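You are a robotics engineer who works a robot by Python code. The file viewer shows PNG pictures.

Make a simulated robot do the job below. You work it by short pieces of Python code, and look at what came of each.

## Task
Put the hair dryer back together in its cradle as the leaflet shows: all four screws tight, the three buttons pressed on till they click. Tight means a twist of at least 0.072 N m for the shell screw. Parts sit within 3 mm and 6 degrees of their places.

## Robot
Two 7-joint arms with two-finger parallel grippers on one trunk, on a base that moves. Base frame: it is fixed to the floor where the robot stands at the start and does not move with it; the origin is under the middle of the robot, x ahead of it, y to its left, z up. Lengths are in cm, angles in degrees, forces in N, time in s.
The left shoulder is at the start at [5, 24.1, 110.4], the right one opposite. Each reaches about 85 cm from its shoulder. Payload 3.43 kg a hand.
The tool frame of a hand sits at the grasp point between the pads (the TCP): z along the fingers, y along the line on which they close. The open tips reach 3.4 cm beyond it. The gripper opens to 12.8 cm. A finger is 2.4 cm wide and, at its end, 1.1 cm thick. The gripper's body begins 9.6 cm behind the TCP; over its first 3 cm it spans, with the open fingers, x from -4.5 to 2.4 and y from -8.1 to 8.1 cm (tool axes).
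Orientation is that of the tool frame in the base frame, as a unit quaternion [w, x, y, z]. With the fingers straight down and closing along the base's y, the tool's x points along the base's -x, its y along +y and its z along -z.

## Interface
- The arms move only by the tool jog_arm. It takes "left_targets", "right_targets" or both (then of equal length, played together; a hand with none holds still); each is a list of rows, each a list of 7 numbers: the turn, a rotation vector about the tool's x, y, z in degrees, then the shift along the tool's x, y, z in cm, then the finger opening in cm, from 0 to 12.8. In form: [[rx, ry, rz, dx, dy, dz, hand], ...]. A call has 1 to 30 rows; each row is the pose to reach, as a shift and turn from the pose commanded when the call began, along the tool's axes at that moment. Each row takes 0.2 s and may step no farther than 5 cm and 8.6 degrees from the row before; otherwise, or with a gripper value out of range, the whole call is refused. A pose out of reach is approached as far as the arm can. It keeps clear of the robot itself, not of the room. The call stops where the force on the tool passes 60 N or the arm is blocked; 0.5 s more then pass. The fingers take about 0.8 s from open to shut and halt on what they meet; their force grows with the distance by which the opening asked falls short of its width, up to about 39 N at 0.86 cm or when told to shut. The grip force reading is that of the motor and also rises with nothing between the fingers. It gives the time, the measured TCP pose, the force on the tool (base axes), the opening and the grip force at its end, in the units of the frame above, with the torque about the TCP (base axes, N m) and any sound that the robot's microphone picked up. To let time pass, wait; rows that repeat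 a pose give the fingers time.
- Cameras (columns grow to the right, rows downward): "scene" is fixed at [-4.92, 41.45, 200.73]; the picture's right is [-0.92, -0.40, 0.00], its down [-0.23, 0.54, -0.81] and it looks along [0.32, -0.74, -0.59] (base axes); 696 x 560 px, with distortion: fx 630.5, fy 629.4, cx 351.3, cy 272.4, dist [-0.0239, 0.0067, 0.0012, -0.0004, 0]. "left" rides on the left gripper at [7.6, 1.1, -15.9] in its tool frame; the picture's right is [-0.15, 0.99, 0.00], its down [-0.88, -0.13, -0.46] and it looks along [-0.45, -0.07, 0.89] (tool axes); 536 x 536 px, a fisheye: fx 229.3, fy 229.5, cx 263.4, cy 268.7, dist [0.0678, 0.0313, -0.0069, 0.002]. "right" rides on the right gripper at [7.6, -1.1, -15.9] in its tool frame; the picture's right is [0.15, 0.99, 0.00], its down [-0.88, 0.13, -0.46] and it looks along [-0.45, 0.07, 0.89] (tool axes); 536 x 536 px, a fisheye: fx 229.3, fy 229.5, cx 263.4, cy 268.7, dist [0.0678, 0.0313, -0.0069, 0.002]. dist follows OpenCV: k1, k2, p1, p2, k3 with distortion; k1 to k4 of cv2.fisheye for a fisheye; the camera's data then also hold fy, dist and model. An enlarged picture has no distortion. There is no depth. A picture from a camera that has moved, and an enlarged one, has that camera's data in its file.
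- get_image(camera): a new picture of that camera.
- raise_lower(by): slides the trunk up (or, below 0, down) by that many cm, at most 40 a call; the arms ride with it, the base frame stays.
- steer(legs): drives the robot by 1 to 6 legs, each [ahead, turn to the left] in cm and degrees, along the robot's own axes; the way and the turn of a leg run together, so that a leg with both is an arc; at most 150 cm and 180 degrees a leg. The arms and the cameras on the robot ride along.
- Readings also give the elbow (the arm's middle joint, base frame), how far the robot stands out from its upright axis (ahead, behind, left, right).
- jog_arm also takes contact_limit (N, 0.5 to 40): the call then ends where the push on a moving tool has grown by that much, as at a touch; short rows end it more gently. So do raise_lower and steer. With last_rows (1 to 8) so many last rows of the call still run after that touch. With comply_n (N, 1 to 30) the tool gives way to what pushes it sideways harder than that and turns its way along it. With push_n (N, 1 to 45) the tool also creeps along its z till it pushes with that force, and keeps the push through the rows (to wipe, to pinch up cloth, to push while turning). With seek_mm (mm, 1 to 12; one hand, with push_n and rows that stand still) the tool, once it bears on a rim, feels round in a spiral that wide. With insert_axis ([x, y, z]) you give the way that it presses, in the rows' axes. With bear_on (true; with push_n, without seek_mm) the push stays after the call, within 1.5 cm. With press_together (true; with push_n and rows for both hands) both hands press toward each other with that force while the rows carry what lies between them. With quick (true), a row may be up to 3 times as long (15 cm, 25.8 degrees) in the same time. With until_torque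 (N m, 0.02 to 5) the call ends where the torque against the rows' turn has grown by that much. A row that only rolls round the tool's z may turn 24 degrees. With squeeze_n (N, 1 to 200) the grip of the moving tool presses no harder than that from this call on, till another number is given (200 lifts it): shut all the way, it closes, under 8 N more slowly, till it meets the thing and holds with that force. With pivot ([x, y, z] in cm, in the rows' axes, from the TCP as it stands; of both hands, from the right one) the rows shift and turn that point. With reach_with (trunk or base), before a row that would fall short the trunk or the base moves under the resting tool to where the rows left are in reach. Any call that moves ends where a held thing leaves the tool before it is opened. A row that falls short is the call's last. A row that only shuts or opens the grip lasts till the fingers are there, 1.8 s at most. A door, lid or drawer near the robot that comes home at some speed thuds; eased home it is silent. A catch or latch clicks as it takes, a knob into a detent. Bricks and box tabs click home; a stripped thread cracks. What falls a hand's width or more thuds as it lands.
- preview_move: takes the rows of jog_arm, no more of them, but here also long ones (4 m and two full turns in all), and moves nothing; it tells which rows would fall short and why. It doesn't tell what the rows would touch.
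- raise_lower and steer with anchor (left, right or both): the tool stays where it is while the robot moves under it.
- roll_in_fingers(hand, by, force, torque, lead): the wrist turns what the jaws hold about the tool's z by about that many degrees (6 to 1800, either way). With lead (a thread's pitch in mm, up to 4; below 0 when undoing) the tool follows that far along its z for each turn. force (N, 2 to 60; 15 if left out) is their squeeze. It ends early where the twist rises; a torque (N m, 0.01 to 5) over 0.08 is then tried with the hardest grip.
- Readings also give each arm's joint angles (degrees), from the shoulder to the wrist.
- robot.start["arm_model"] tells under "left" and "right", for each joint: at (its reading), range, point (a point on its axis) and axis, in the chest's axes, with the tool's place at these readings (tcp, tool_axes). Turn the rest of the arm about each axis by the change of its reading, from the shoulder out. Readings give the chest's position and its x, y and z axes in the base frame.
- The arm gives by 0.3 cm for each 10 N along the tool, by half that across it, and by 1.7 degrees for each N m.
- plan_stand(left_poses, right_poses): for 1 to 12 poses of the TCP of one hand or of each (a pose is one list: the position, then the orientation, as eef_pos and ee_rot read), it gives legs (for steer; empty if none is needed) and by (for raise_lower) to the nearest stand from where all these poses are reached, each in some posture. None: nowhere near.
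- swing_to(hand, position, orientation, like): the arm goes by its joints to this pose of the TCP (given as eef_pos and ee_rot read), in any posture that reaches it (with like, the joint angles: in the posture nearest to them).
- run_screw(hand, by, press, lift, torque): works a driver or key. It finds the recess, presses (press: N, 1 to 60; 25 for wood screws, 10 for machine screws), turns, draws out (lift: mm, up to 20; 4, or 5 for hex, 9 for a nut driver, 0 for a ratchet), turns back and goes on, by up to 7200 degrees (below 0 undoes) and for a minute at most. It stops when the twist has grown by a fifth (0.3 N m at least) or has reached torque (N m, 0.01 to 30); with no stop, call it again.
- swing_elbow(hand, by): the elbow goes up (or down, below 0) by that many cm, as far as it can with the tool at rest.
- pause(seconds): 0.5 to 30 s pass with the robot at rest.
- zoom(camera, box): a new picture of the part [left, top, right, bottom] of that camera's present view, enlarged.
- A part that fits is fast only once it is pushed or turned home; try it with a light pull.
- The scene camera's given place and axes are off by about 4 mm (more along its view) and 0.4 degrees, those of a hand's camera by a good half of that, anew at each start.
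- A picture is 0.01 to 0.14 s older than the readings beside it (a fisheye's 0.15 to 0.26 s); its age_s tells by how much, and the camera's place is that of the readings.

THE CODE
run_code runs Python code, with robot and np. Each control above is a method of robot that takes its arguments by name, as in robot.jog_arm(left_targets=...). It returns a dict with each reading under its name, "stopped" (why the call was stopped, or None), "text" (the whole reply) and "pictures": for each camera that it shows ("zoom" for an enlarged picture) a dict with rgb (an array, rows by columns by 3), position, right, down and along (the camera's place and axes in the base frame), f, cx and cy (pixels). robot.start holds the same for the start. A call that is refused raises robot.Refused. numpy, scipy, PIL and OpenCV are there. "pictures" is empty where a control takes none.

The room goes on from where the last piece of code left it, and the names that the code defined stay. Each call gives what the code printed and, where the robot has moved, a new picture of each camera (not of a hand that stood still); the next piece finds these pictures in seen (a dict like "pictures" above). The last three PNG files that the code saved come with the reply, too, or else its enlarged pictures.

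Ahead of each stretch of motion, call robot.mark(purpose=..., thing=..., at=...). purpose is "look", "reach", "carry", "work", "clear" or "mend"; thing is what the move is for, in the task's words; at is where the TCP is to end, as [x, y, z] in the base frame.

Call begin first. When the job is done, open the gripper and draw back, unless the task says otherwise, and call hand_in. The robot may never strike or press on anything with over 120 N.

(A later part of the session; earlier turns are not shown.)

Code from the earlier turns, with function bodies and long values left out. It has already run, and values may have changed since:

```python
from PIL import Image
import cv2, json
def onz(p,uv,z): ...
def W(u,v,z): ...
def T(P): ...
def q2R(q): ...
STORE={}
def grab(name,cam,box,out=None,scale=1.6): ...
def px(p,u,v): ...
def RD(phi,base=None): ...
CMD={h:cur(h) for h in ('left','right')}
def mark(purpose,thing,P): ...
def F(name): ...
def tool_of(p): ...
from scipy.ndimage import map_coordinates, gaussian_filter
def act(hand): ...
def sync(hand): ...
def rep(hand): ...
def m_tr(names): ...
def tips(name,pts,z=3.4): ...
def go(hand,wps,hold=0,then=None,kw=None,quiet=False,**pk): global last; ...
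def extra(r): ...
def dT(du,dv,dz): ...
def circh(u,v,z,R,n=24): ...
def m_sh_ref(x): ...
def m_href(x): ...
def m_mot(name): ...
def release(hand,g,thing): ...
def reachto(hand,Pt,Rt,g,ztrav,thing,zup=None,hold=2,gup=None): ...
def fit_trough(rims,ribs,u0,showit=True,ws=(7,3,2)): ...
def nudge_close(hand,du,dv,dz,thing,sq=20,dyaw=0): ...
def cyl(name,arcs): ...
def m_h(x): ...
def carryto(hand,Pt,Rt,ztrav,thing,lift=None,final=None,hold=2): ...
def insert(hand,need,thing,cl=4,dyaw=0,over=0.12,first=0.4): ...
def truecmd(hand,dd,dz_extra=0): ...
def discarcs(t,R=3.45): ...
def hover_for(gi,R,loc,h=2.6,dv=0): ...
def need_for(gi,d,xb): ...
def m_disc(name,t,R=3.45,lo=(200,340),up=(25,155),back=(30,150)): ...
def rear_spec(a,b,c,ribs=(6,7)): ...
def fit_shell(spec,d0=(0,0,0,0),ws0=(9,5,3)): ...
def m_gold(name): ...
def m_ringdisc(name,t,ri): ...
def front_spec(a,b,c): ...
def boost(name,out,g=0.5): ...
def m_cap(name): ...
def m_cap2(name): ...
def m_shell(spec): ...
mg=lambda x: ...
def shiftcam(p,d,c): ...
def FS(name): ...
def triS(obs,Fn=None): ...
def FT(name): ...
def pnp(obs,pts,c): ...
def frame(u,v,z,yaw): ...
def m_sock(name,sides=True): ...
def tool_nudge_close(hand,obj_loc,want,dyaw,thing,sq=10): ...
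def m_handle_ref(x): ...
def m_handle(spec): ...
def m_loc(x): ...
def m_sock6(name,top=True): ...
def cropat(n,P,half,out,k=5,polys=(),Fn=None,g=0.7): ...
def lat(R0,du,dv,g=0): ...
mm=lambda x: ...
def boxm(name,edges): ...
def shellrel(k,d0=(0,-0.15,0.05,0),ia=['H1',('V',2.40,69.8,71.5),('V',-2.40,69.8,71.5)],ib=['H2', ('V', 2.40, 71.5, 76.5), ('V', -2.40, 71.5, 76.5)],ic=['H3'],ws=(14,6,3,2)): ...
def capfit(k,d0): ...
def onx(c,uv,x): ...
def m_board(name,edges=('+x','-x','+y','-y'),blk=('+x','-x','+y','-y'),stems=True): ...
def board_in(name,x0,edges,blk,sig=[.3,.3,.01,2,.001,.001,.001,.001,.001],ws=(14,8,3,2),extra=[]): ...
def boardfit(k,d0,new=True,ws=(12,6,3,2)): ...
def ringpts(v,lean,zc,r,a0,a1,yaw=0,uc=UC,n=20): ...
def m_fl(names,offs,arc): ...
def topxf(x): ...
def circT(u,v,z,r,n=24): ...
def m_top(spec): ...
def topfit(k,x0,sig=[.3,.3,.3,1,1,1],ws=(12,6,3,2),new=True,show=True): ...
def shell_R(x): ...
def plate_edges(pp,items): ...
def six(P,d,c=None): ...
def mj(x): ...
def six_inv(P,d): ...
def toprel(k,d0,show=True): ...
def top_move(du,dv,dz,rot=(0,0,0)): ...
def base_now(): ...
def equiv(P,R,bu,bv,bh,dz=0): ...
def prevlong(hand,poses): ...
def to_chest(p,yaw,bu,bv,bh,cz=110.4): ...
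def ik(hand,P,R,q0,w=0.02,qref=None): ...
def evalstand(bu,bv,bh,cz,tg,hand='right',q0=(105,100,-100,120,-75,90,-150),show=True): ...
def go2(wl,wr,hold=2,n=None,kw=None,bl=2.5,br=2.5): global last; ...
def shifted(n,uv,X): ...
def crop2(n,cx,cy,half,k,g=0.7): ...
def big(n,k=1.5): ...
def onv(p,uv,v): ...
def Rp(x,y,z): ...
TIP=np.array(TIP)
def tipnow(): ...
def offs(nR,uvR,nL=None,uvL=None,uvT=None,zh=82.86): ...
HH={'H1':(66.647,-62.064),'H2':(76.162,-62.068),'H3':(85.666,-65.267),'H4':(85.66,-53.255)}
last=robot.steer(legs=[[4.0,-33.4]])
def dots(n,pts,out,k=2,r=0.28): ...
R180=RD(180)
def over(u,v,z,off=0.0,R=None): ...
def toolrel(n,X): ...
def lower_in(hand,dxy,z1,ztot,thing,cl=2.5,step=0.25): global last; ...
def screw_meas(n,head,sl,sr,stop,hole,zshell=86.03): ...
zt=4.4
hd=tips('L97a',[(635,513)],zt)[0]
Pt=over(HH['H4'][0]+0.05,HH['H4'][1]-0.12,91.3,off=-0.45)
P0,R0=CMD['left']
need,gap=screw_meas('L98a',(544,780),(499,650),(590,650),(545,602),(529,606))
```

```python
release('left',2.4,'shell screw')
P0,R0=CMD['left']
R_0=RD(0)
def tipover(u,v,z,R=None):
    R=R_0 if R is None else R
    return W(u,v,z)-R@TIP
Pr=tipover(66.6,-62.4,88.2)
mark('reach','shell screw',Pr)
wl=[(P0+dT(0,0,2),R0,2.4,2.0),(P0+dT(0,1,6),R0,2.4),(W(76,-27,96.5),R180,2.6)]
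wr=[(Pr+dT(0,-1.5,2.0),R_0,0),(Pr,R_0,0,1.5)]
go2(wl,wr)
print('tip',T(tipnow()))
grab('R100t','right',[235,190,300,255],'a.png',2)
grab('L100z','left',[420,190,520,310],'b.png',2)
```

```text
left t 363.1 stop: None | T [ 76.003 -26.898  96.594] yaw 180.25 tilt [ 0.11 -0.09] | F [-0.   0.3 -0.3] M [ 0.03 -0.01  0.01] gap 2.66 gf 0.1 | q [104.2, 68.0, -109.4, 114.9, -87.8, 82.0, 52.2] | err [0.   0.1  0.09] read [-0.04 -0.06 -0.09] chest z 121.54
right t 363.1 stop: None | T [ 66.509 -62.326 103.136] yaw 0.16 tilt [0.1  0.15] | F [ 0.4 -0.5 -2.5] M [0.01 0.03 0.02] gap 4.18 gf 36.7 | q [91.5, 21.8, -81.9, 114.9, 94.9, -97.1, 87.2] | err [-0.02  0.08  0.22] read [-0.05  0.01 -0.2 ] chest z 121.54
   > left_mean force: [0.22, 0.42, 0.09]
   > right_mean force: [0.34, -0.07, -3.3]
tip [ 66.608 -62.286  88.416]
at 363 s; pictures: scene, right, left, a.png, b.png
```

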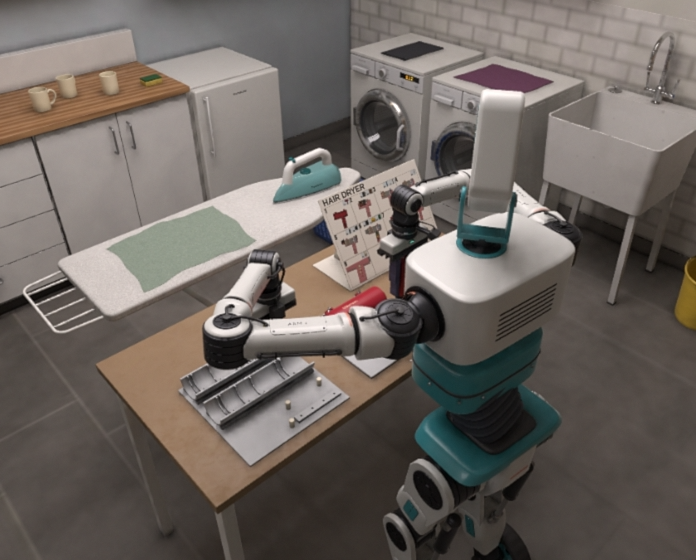

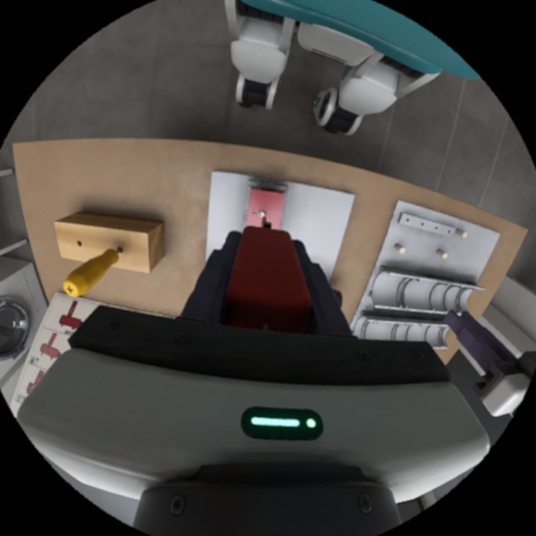

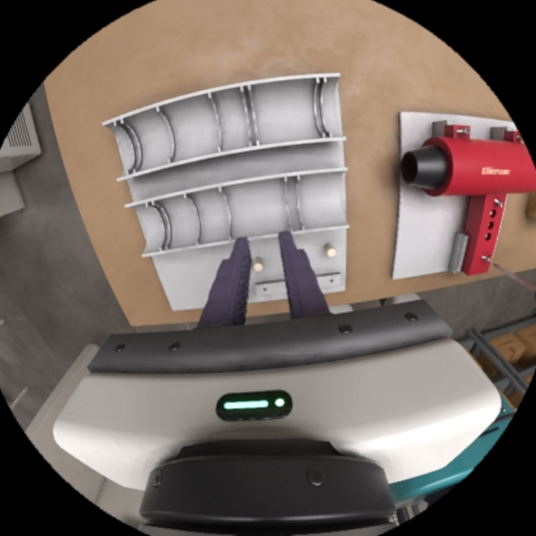

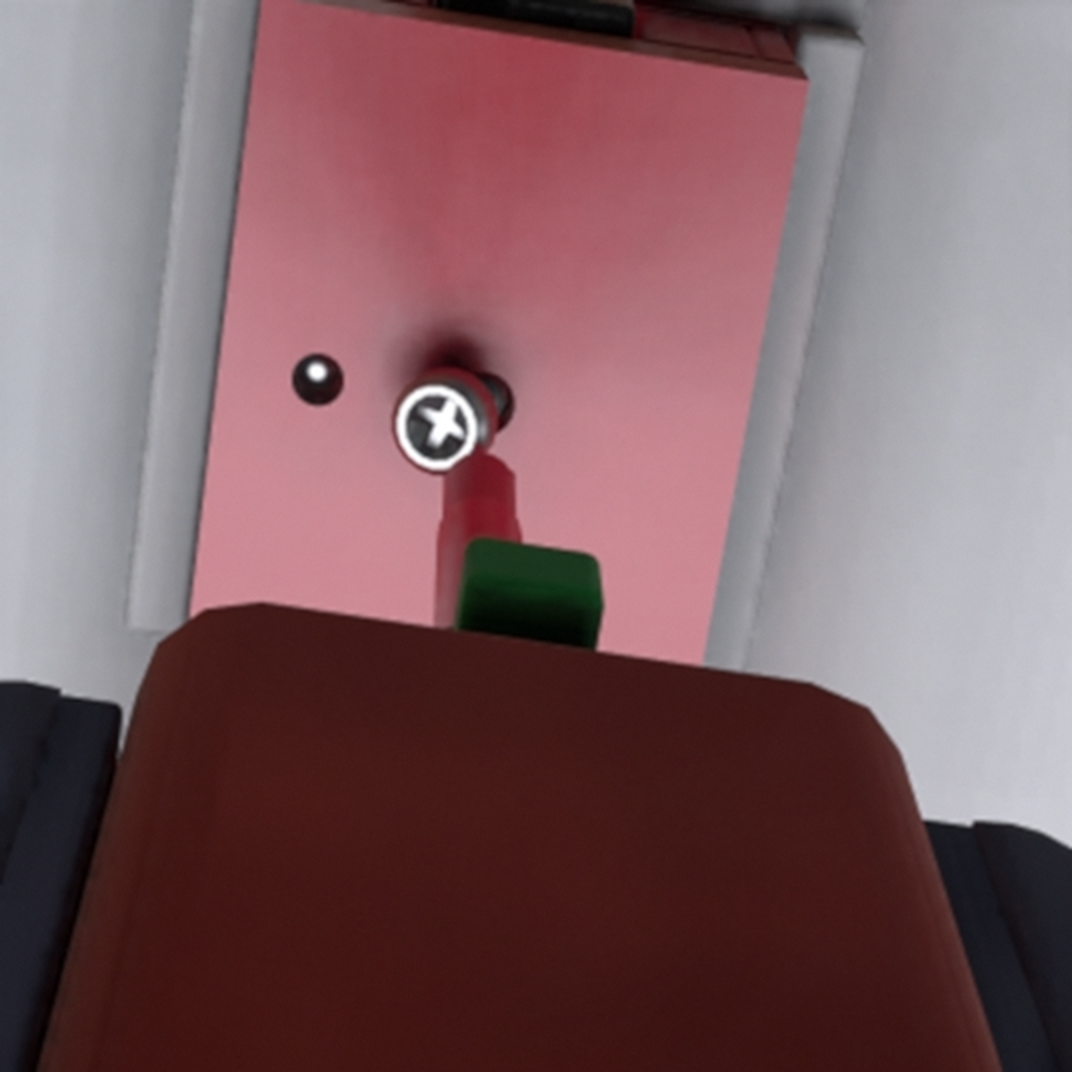

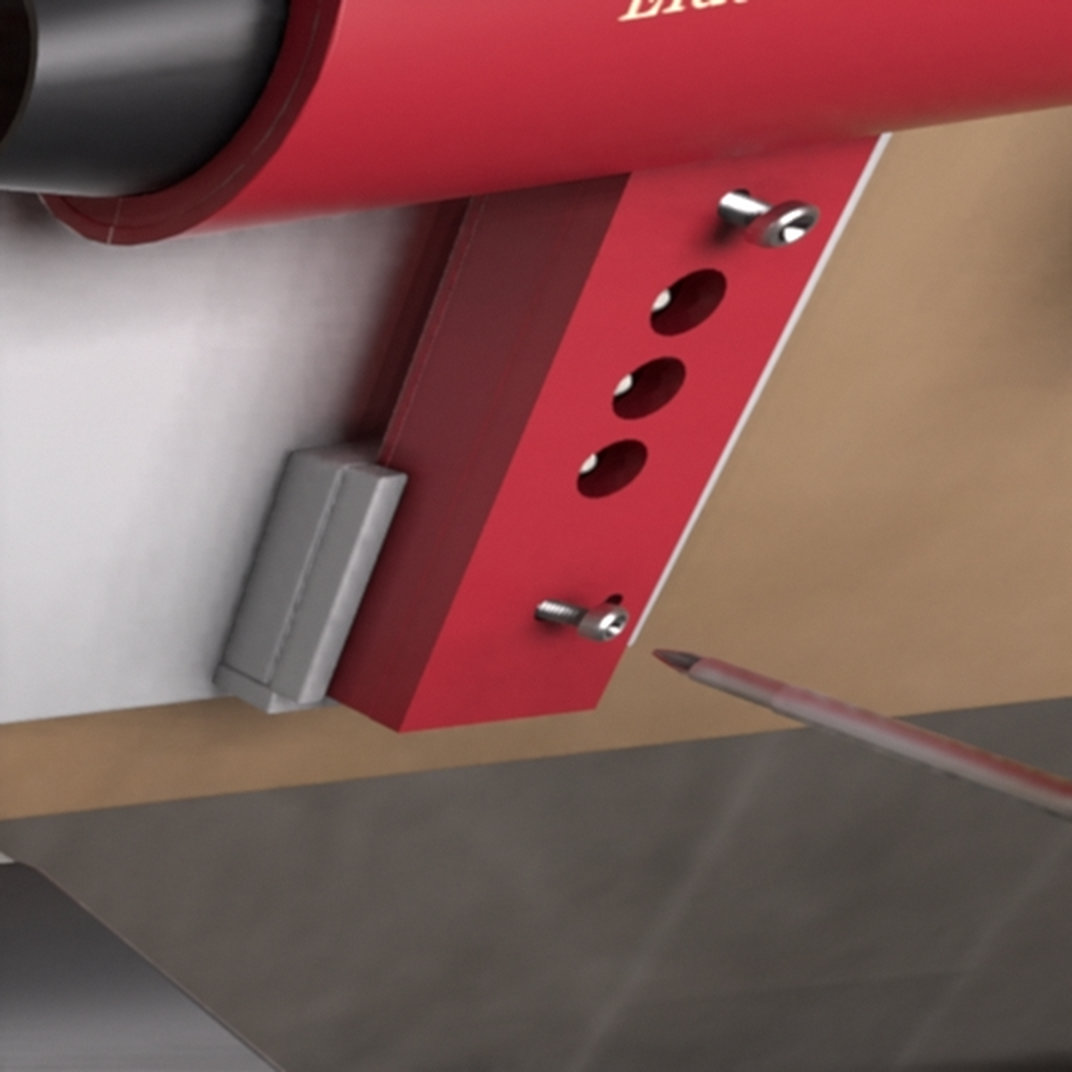

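```python
def relR(n,uv,z):
    """table offset of a pixel (on height z) from the bit's axis"""
    P,R=tool_of(STORE[n]); tip=P+R@TIP; ax=tip+R[:,2]*((z-tip[2])/R[2,2])
    return T(onz(F(n),px(STORE[n],*uv),z)-ax)[:2].round(3)
print('head',relR('R100t',(437,427),87.1),'hole',relR('R100t',(482,403),85.93),'P1+',relR('R100t',(317,379),85.93)+[0.007,1.521])
print(triS([('R100t',437,427),('L100z',613,626)],F),triS([('R100t',481,466),('L100z',654,653)],F),triS([('R100t',482,403),('L100z',549,610)],F))
grab('L100y','left',[468,240,508,280],'a.png',2)
Image.fromarray(crop2('R100t',455,420,60,8)).save('b.png')
```

```text
head [ 0.104 -0.375] hole [0.116 0.028] P1+ [0.135 0.047]
(array([ 66.744, -62.652,  86.974]), array([0., 0.])) (array([ 66.688, -62.26 ,  88.208]), array([0.03, 0.03])) (array([ 66.746, -62.263,  85.933]), array([0.02, 0.02]))
at 363 s; pictures: a.png, b.png
```

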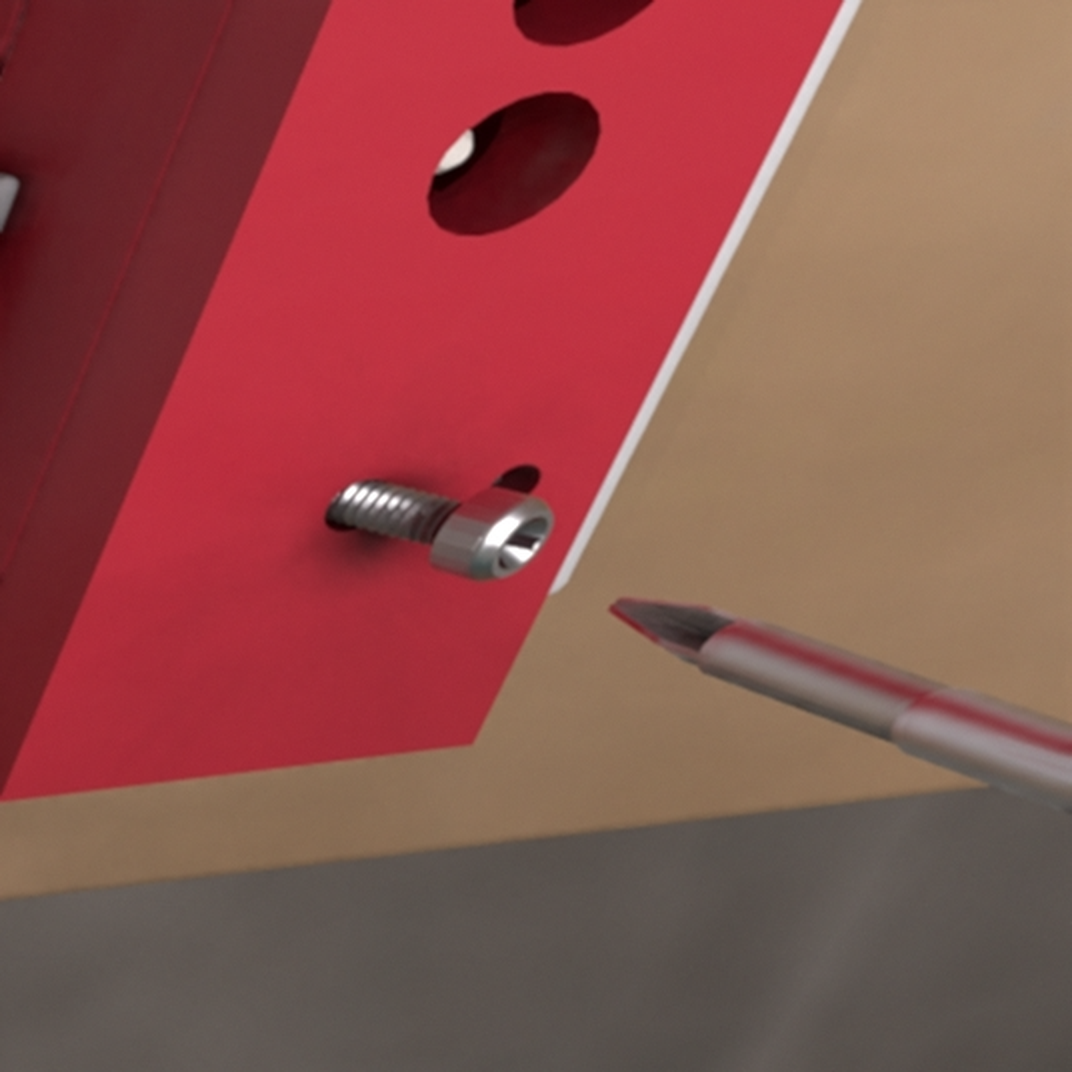

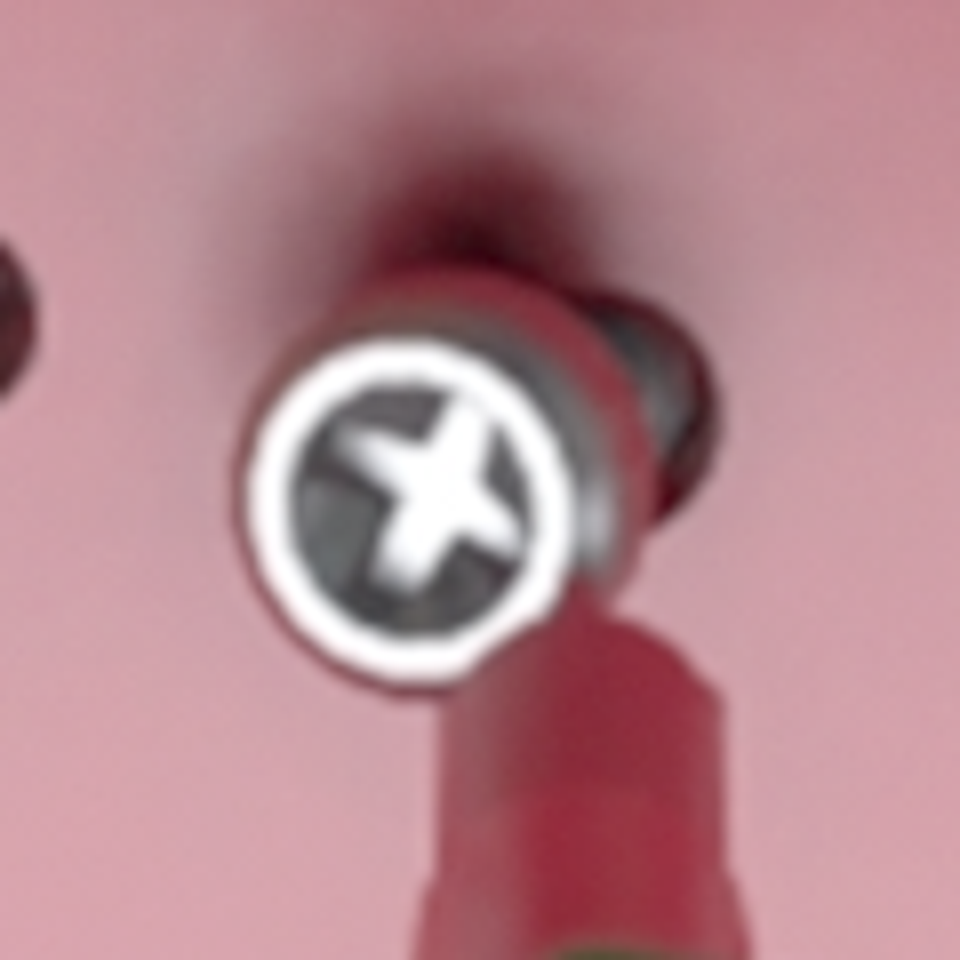

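```python
def tip_in(du,dv,gap,thing='shell screw',cl=2.0):
    global last
    Pa,Ra=act('right'); P0,R0=CMD['right']
    mark('reach',thing,Pa+dT(du,dv,-gap-0.35))
    def row(a,z): return [0,0,0]+[float(x) for x in Ra.T@dT(du*a,dv*a,-z)]+[0]
    z=max(gap-0.35,0.1); rows=[row(0.6,z*0.4),row(1,z*0.8),row(1,z)]
    while z<gap+0.85: z+=0.15; rows.append(row(1,z))
    last=robot.jog_arm(right_targets=rows,contact_limit=cl); sync('right'); rep('right'); extra(last)
    print('went',T(CMD['right'][0]-Pa).round(2),'tip',T(tipnow()))
tip_in(0.08,-0.31,1.23)
grab('R101t','right',[235,190,300,255],'a.png',2)
grab('L101y','left',[468,240,508,280],'b.png',2)
print('P1+',relR('R101t',(317,379),85.93)+[0.007,1.521])
```

```text
right t 365.3 stop: stopped in row 9 (right hand): the force on the tool changed by as much as was asked; the commanded pose now lies on the row's line, as far along as the tool got | T [ 66.577 -62.552 101.875] yaw 0.18 tilt [0.03 0.05] | F [-0.1 -0.1 -1.9] M [-0.04 -0.02 -0.01] gap 4.18 gf 36.9 | q [90.2, 22.4, -83.0, 115.5, 93.2, -96.2, 86.9] | err [0. 0. 0.] read [-0.17  0.03 -0.25] chest z 121.54
   > stopped in row 9 (right hand): the force on the tool changed by as much as was asked; the commanded pose now lies on the row's line, as far along as the tool got
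went [ 0.07 -0.23 -1.26] tip [ 66.659 -62.537  87.155]
P1+ [-0.165  0.055]
at 365 s; pictures: scene, right, a.png, b.png
```

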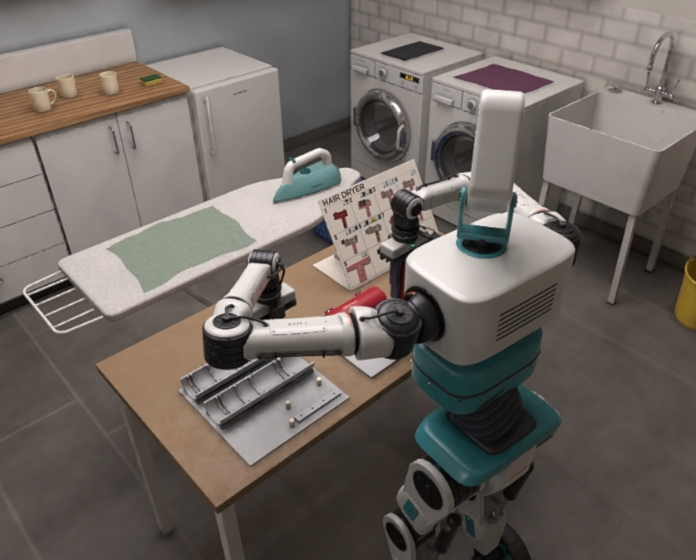

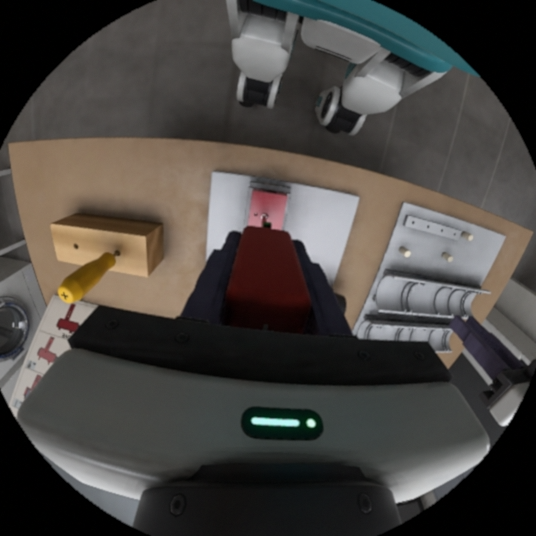

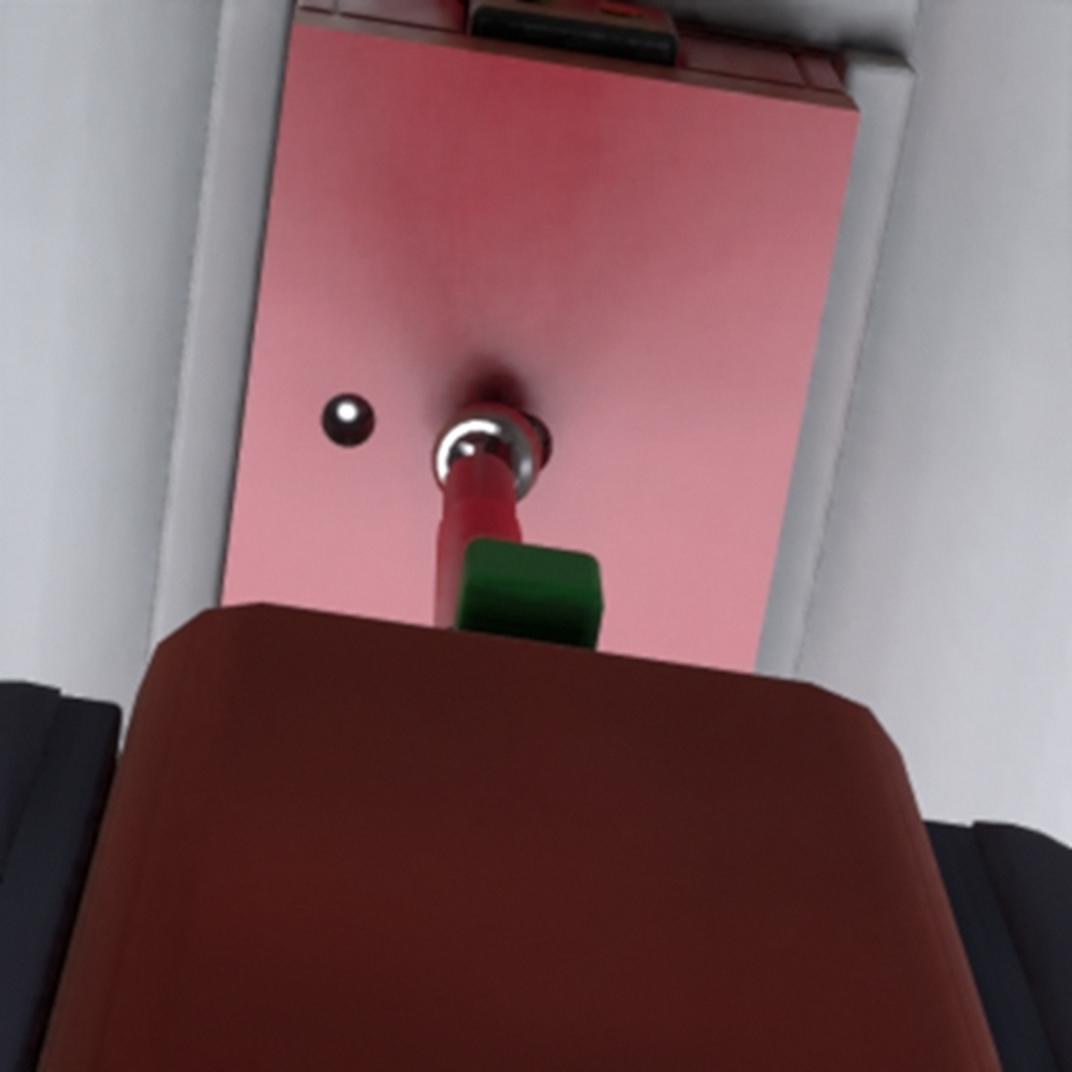

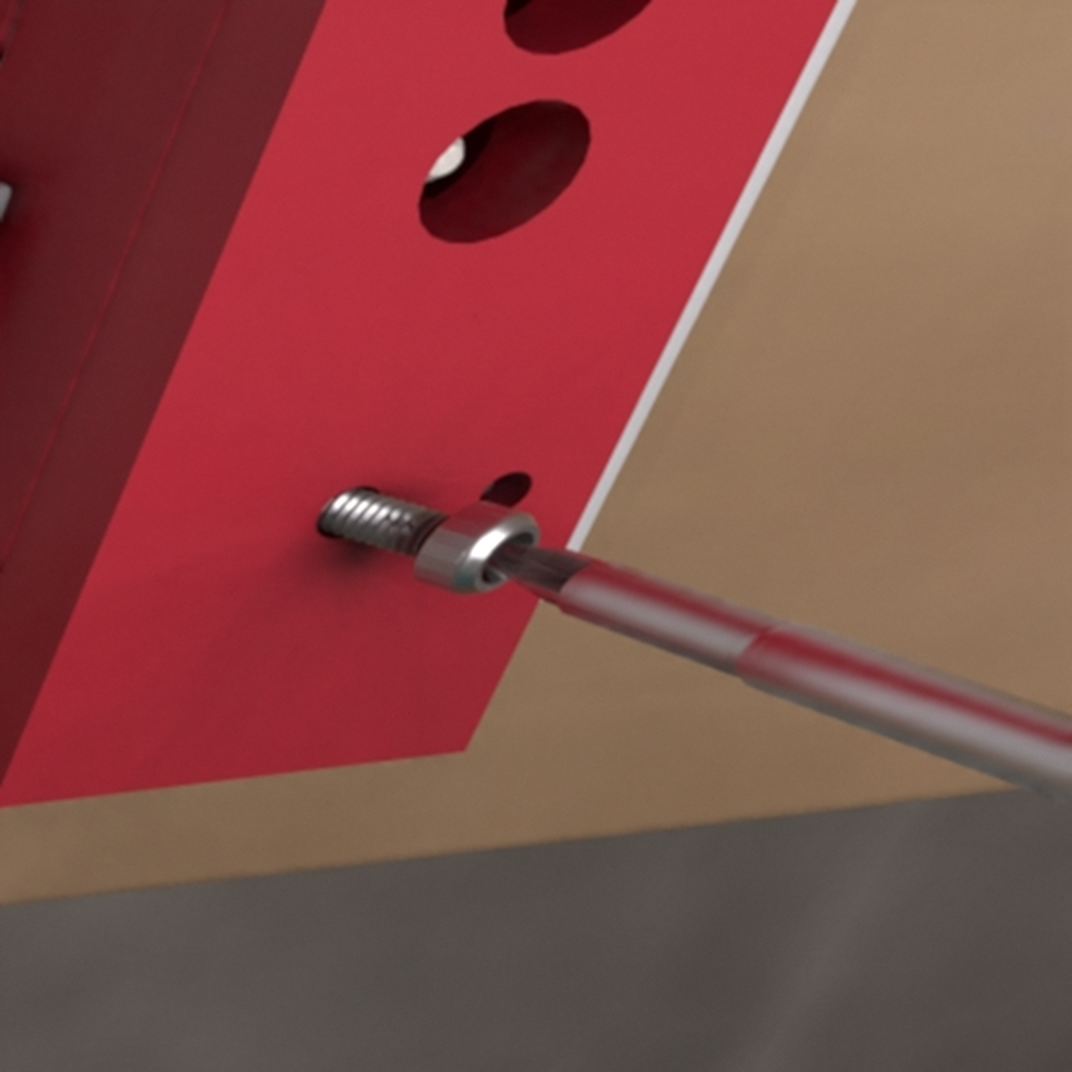

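```python
def blob(n,guess,r=26,thr=0.55):
    """centre of a dark round hole (with a bright pin in it) near guess, by its outline"""
    im=STORE[n]['rgb'].astype(float)[...,0]; g=np.array(guess)/2; c=g.copy()
    for it in range(3):
        pts=[]
        for a in np.linspace(0,2*np.pi,36,endpoint=False):
            s=np.arange(r/2*0.6,r/2*1.5,0.1); v=map_coordinates(gaussian_filter(im,0.7),[c[1]+s*np.sin(a),c[0]+s*np.cos(a)],order=1)
            i=np.argmax(np.gradient(v)); pts.append(c+s[i]*np.array([np.cos(a),np.sin(a)]))
        c=np.mean(pts,0)*2-c if False else cv2.fitEllipse(np.array(pts,np.float32))[0]; c=np.array(c)
    return (c+0.5)*2-0.5
pp=blob('R101t',(348,419)); d=relR('R101t',pp,85.93)+[0.007,1.521]; print(pp,d)
def slide(du,dv,push=3.0,n=4,hold=2,thing='shell screw'):
    global last
    Pa,Ra=act('right'); mark('work',thing,Pa+dT(du,dv,0))
    rows=[lat(Ra,du*k/n,dv*k/n) for k in range(1,n+1)]
    last=robot.jog_arm(right_targets=rows+[rows[-1]]*hold,push_n=push); sync('right'); rep('right'); extra(last)
    print('went',T(CMD['right'][0]-Pa).round(2),'tip',T(tipnow()))
slide(d[0]*0.9,d[1]*0.9)
grab('R102t','right',[235,190,300,255],'a.png',2)
grab('L102y','left',[468,240,508,280],'b.png',2)
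```

```text
[347.863 419.873] [0.146 0.368]
right t 366.6 stop: None | T [ 66.597 -62.312 101.744] yaw 0.19 tilt [-0.02 -0.17] | F [-1.1 -0.2 -0.3] M [-0.13  0.1  -0.04] gap 4.18 gf 37.3 | q [90.3, 21.8, -83.1, 114.8, 93.2, -96.4, 86.8] | err [0. 0. 0.] read [0.02 0.05 0.03] chest z 121.54
   > left_mean force: [0.24, 0.02, 0.18]
   > right_mean force: [-0.89, -0.78, 0.58]
went [ 0.02  0.24 -0.13] tip [ 66.666 -62.352  87.024]
at 367 s; pictures: scene, a.png, b.png
```

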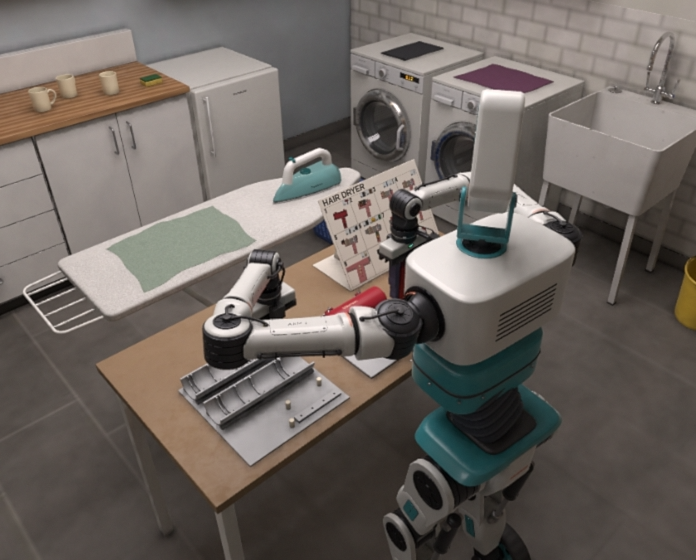

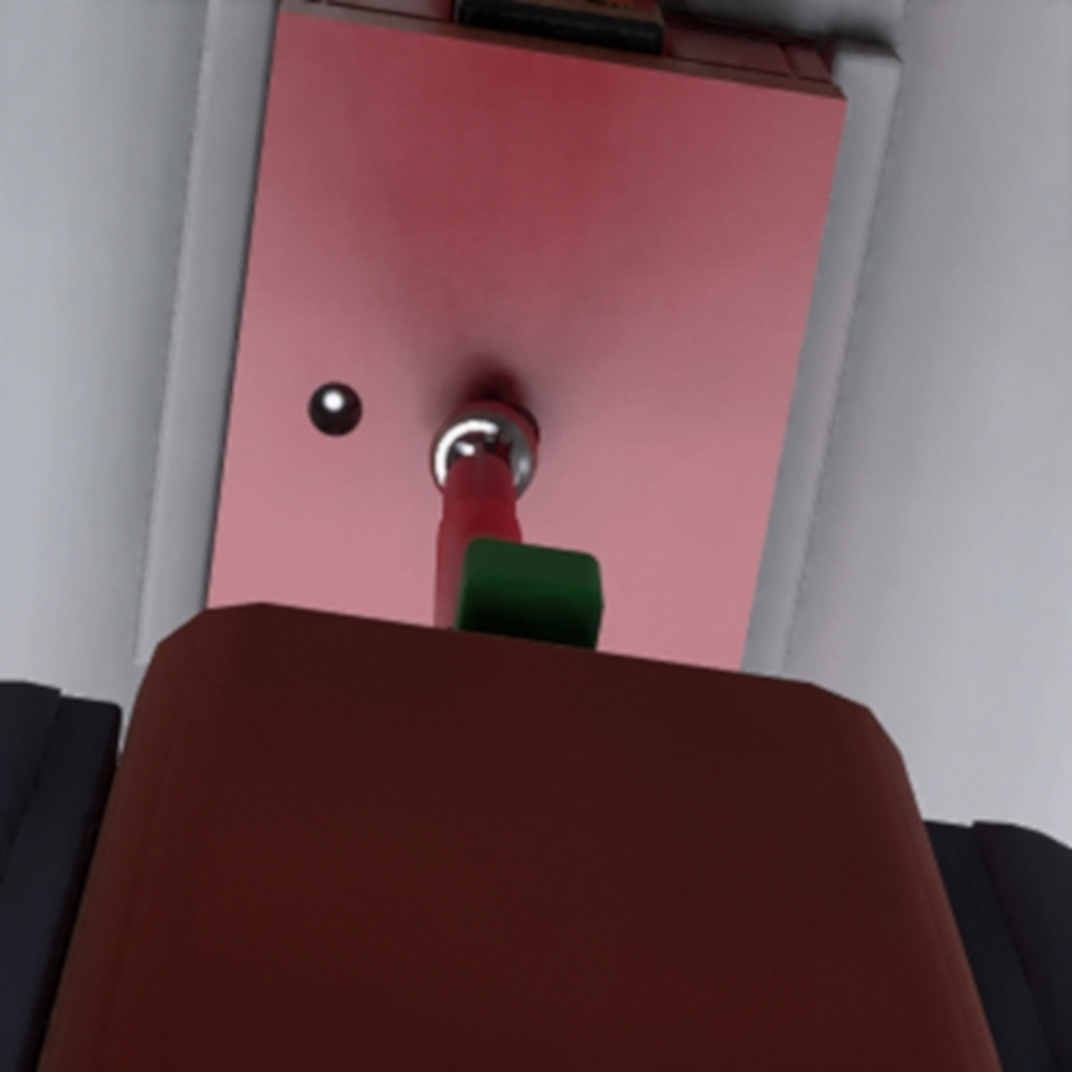

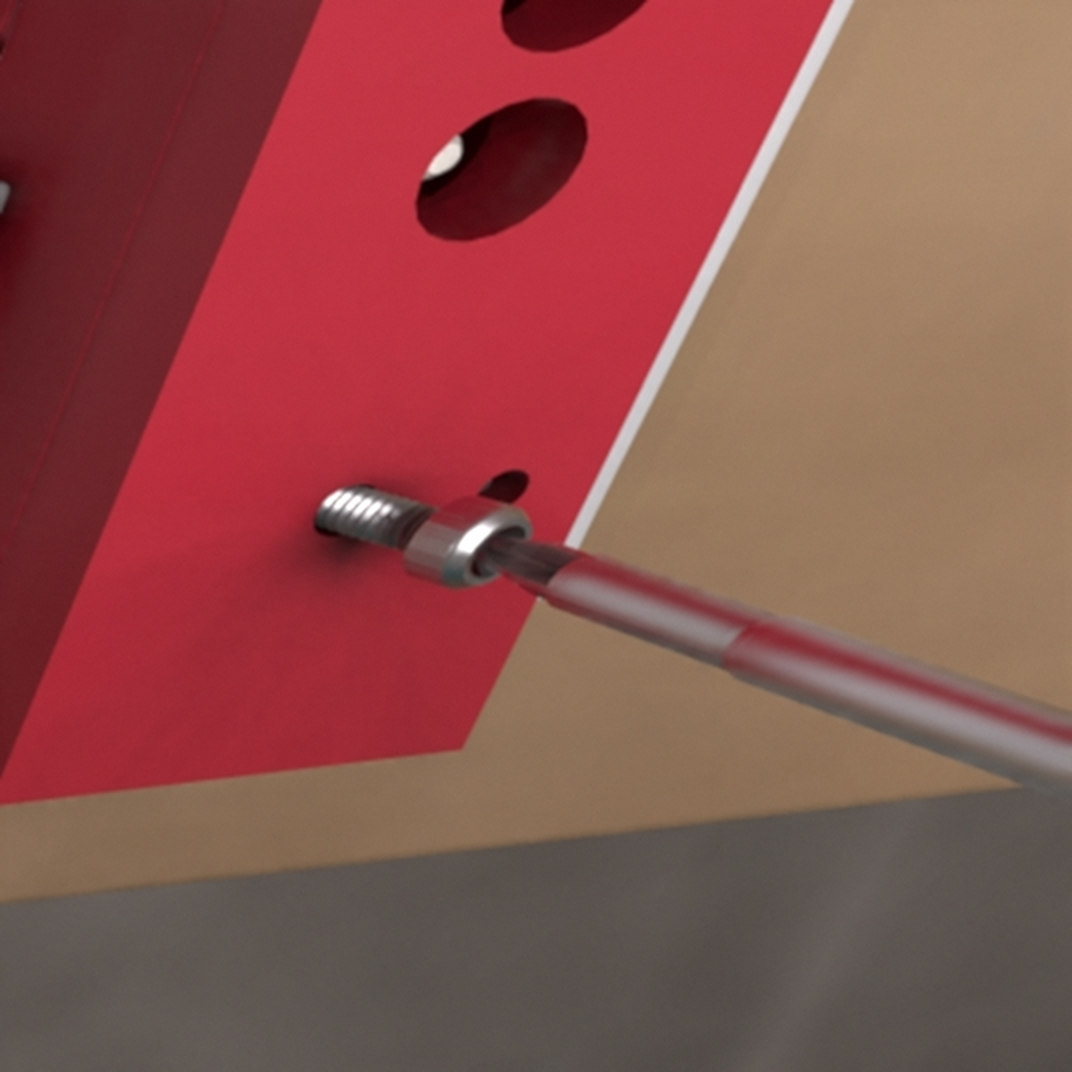

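```python
pp=blob('R102t',(335,408)); d=relR('R102t',pp,85.93)+[0.007,1.521]; print(pp,d)
slide(d[0]*0.8,d[1]*1.0,push=1.5,n=3,hold=3)
grab('R103t','right',[235,190,300,255],'a.png',2)
grab('L103y','left',[468,240,508,280],'b.png',2)
pp=blob('R103t',(315,400)); d=relR('R103t',pp,85.93)+[0.007,1.521]; print(pp,d)
```

```text
[335.039 409.012] [0.038 0.244]
right t 368.0 stop: None | T [ 66.669 -62.122 101.831] yaw 0.28 tilt [-0.    0.05] | F [-0.7 -0.5 -2.6] M [-0.05  0.02  0.  ] gap 4.18 gf 36.9 | q [90.3, 21.4, -83.0, 114.6, 93.1, -96.3, 87.0] | err [0. 0. 0.] read [ 0.04 -0.05 -0.2 ] chest z 121.53
   > left_mean force: [-0.12, 0.16, -0.17]
   > right_mean force: [0.07, -0.46, -1.4]
went [0.07 0.19 0.09] tip [ 66.743 -62.106  87.111]
[296.837 390.527] [-0.047 -0.104]
at 368 s; pictures: scene, a.png, b.png
```

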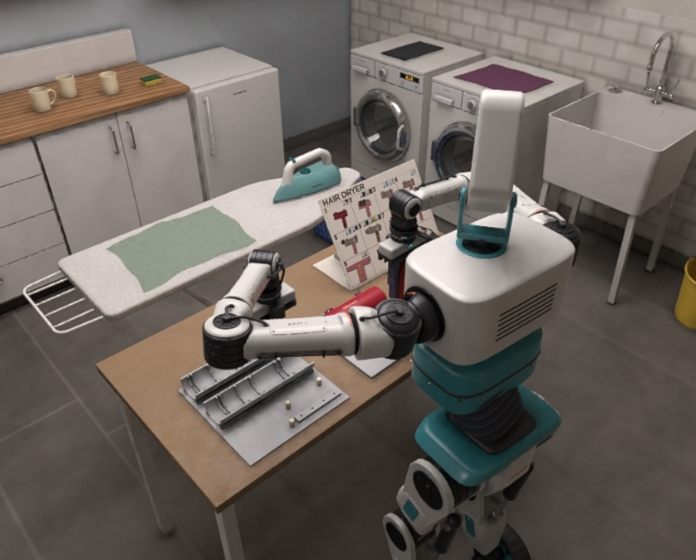

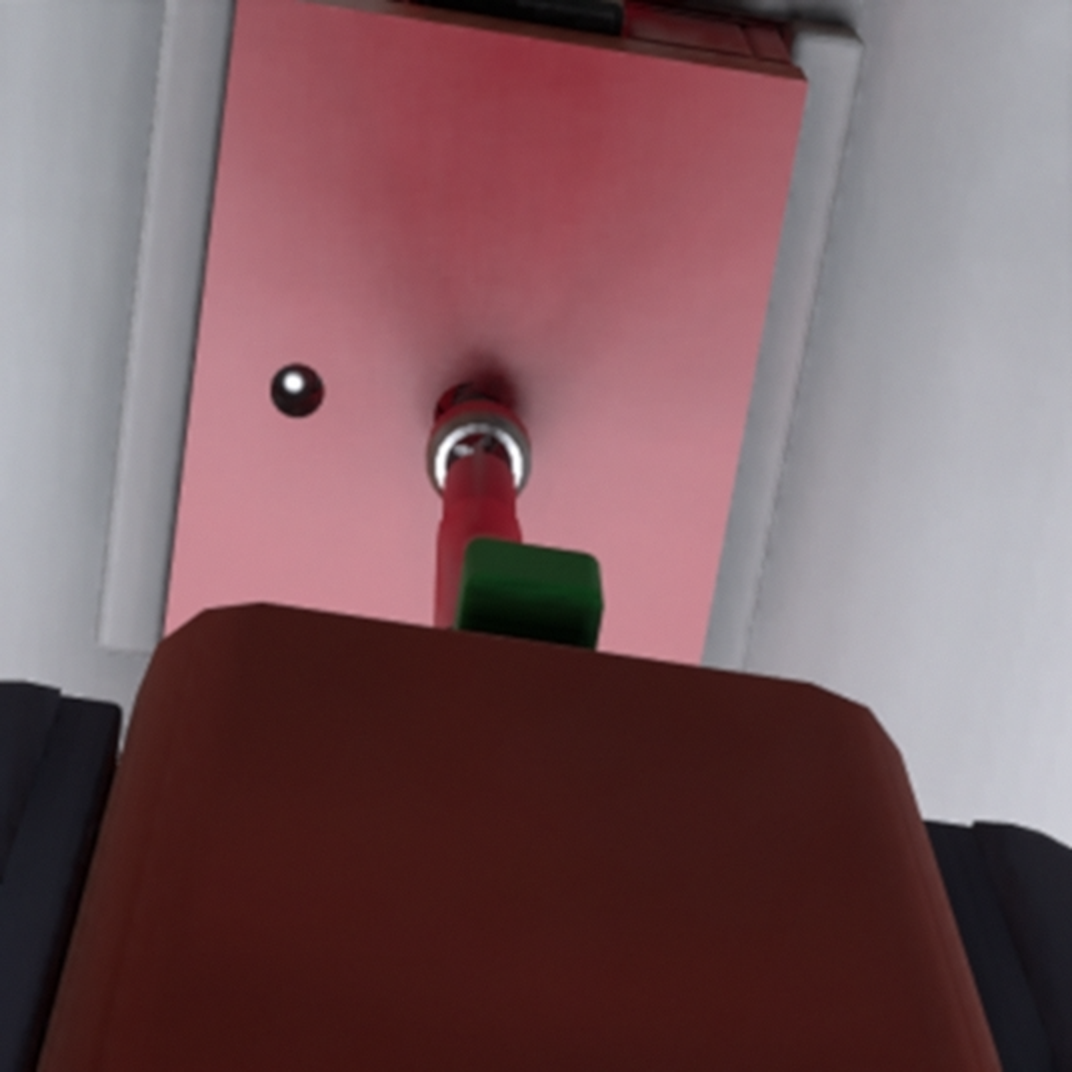

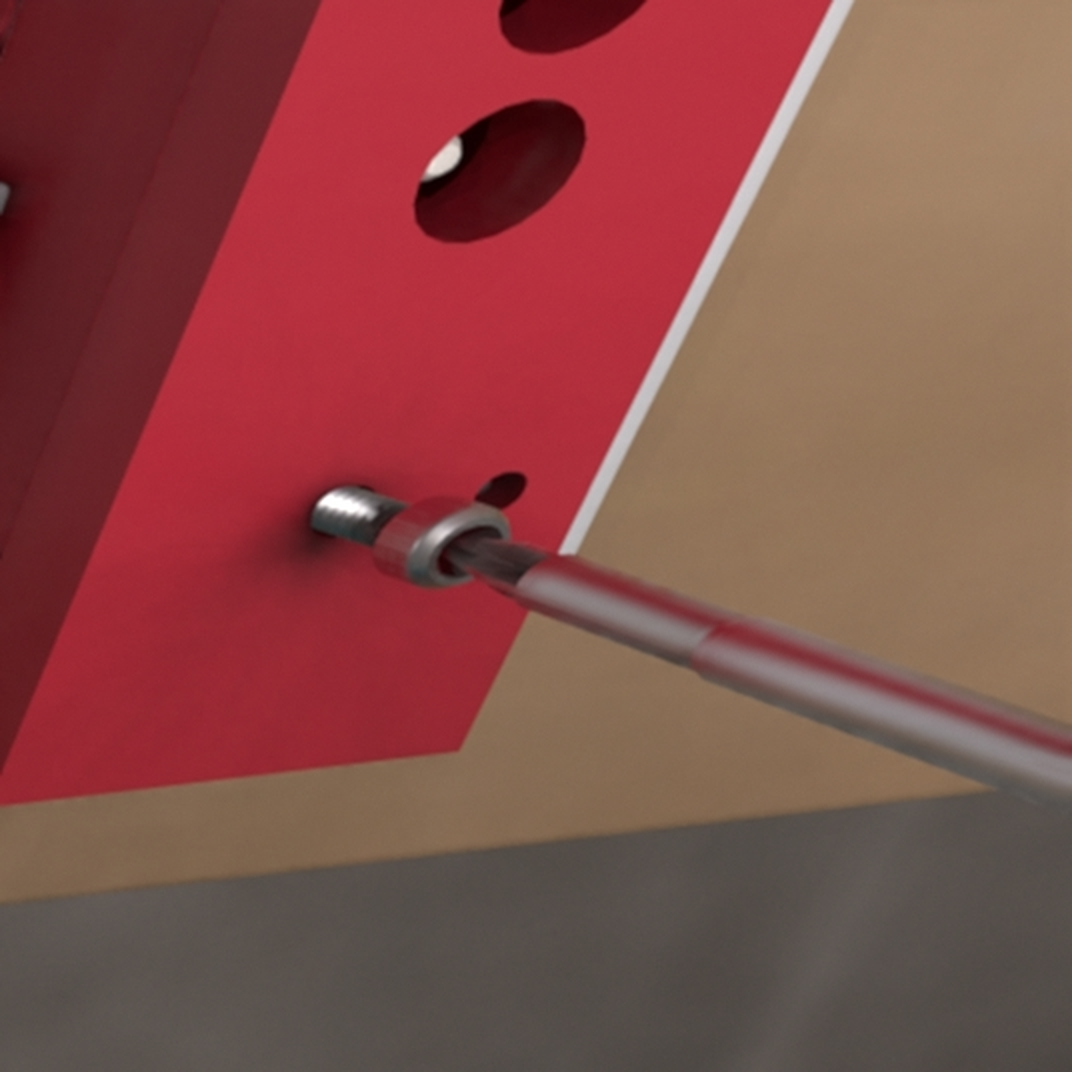

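```python
slide(-0.02,-0.08,push=11.0,n=1,hold=6)
grab('R104t','right',[235,190,300,255],'a.png',2)
grab('L104y','left',[468,240,508,280],'b.png',2)
print(last['text'])
```

```text
right t 369.7 stop: None | T [ 66.575 -62.178 101.332] yaw 0.14 tilt [-0.26 -0.2 ] | F [-1.1 -2.2  7.3] M [-0.22  0.16 -0.01] gap 4.18 gf 37.3 | q [89.7, 21.4, -83.4, 114.5, 92.8, -96.2, 86.8] | err [-0.01  0.01 -0.01] read [ 0.09  0.07 -0.05] chest z 121.48
   > left_mean force: [0.04, -0.01, 0.07]
   > right_mean force: [-1.14, -0.45, 5.16]
went [-0.08 -0.06 -0.49] tip [ 66.587 -62.23   86.613]
time: 369.7
left_eef_pos: [58.79, -55.12, 96.54]
left_ee_rot: [0.001, 0.979, -0.203, 0.0]
left_wrist_force: [-0.9, 0.3, -0.2]
left_mean force: [0.04, -0.01, 0.07]
left_torque: [0.02, -0.01, -0.02]
left_finger_gap: 2.66
left_grip_force: 0.0
left_joint angles: [104.2, 68.0, -109.4, 114.9, -87.8, 82.0, 52.2]
left_elbow: [49.4, -26.75, 124.1]
right_eef_pos: [36.23, -83.6, 101.28]
right_ee_rot: [-0.003, 0.203, 0.979, -0.002]
right_wrist_force: [-1.9, -1.6, 7.3]
right_mean force: [-1.14, -0.45, 5.16]
right_torque: [-0.14, 0.24, -0.01]
right_finger_gap: 4.18
right_grip_force: 37.3
right_joint angles: [89.7, 21.4, -83.4, 114.5, 92.8, -96.2, 86.8]
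right_elbow: [21.08, -109.57, 121.67]
right joints allow a turn about the tool's z of: [80.0, -250.0]
trunk travel left (down, up): [-38.6, 1.5]
robot x, y, heading: [8.07, -63.26, -29.8]
stands out: [50.3, 28.0, 58.8, 39.1]
chest position: [7.78, -63.05, 121.48]
chest axes: [[0.8679, -0.4968, 0.0005], [0.4968, 0.8679, 0.0001], [-0.0005, 0.0001, 1.0]]
at 370 s; pictures: scene, right, a.png, b.png
```

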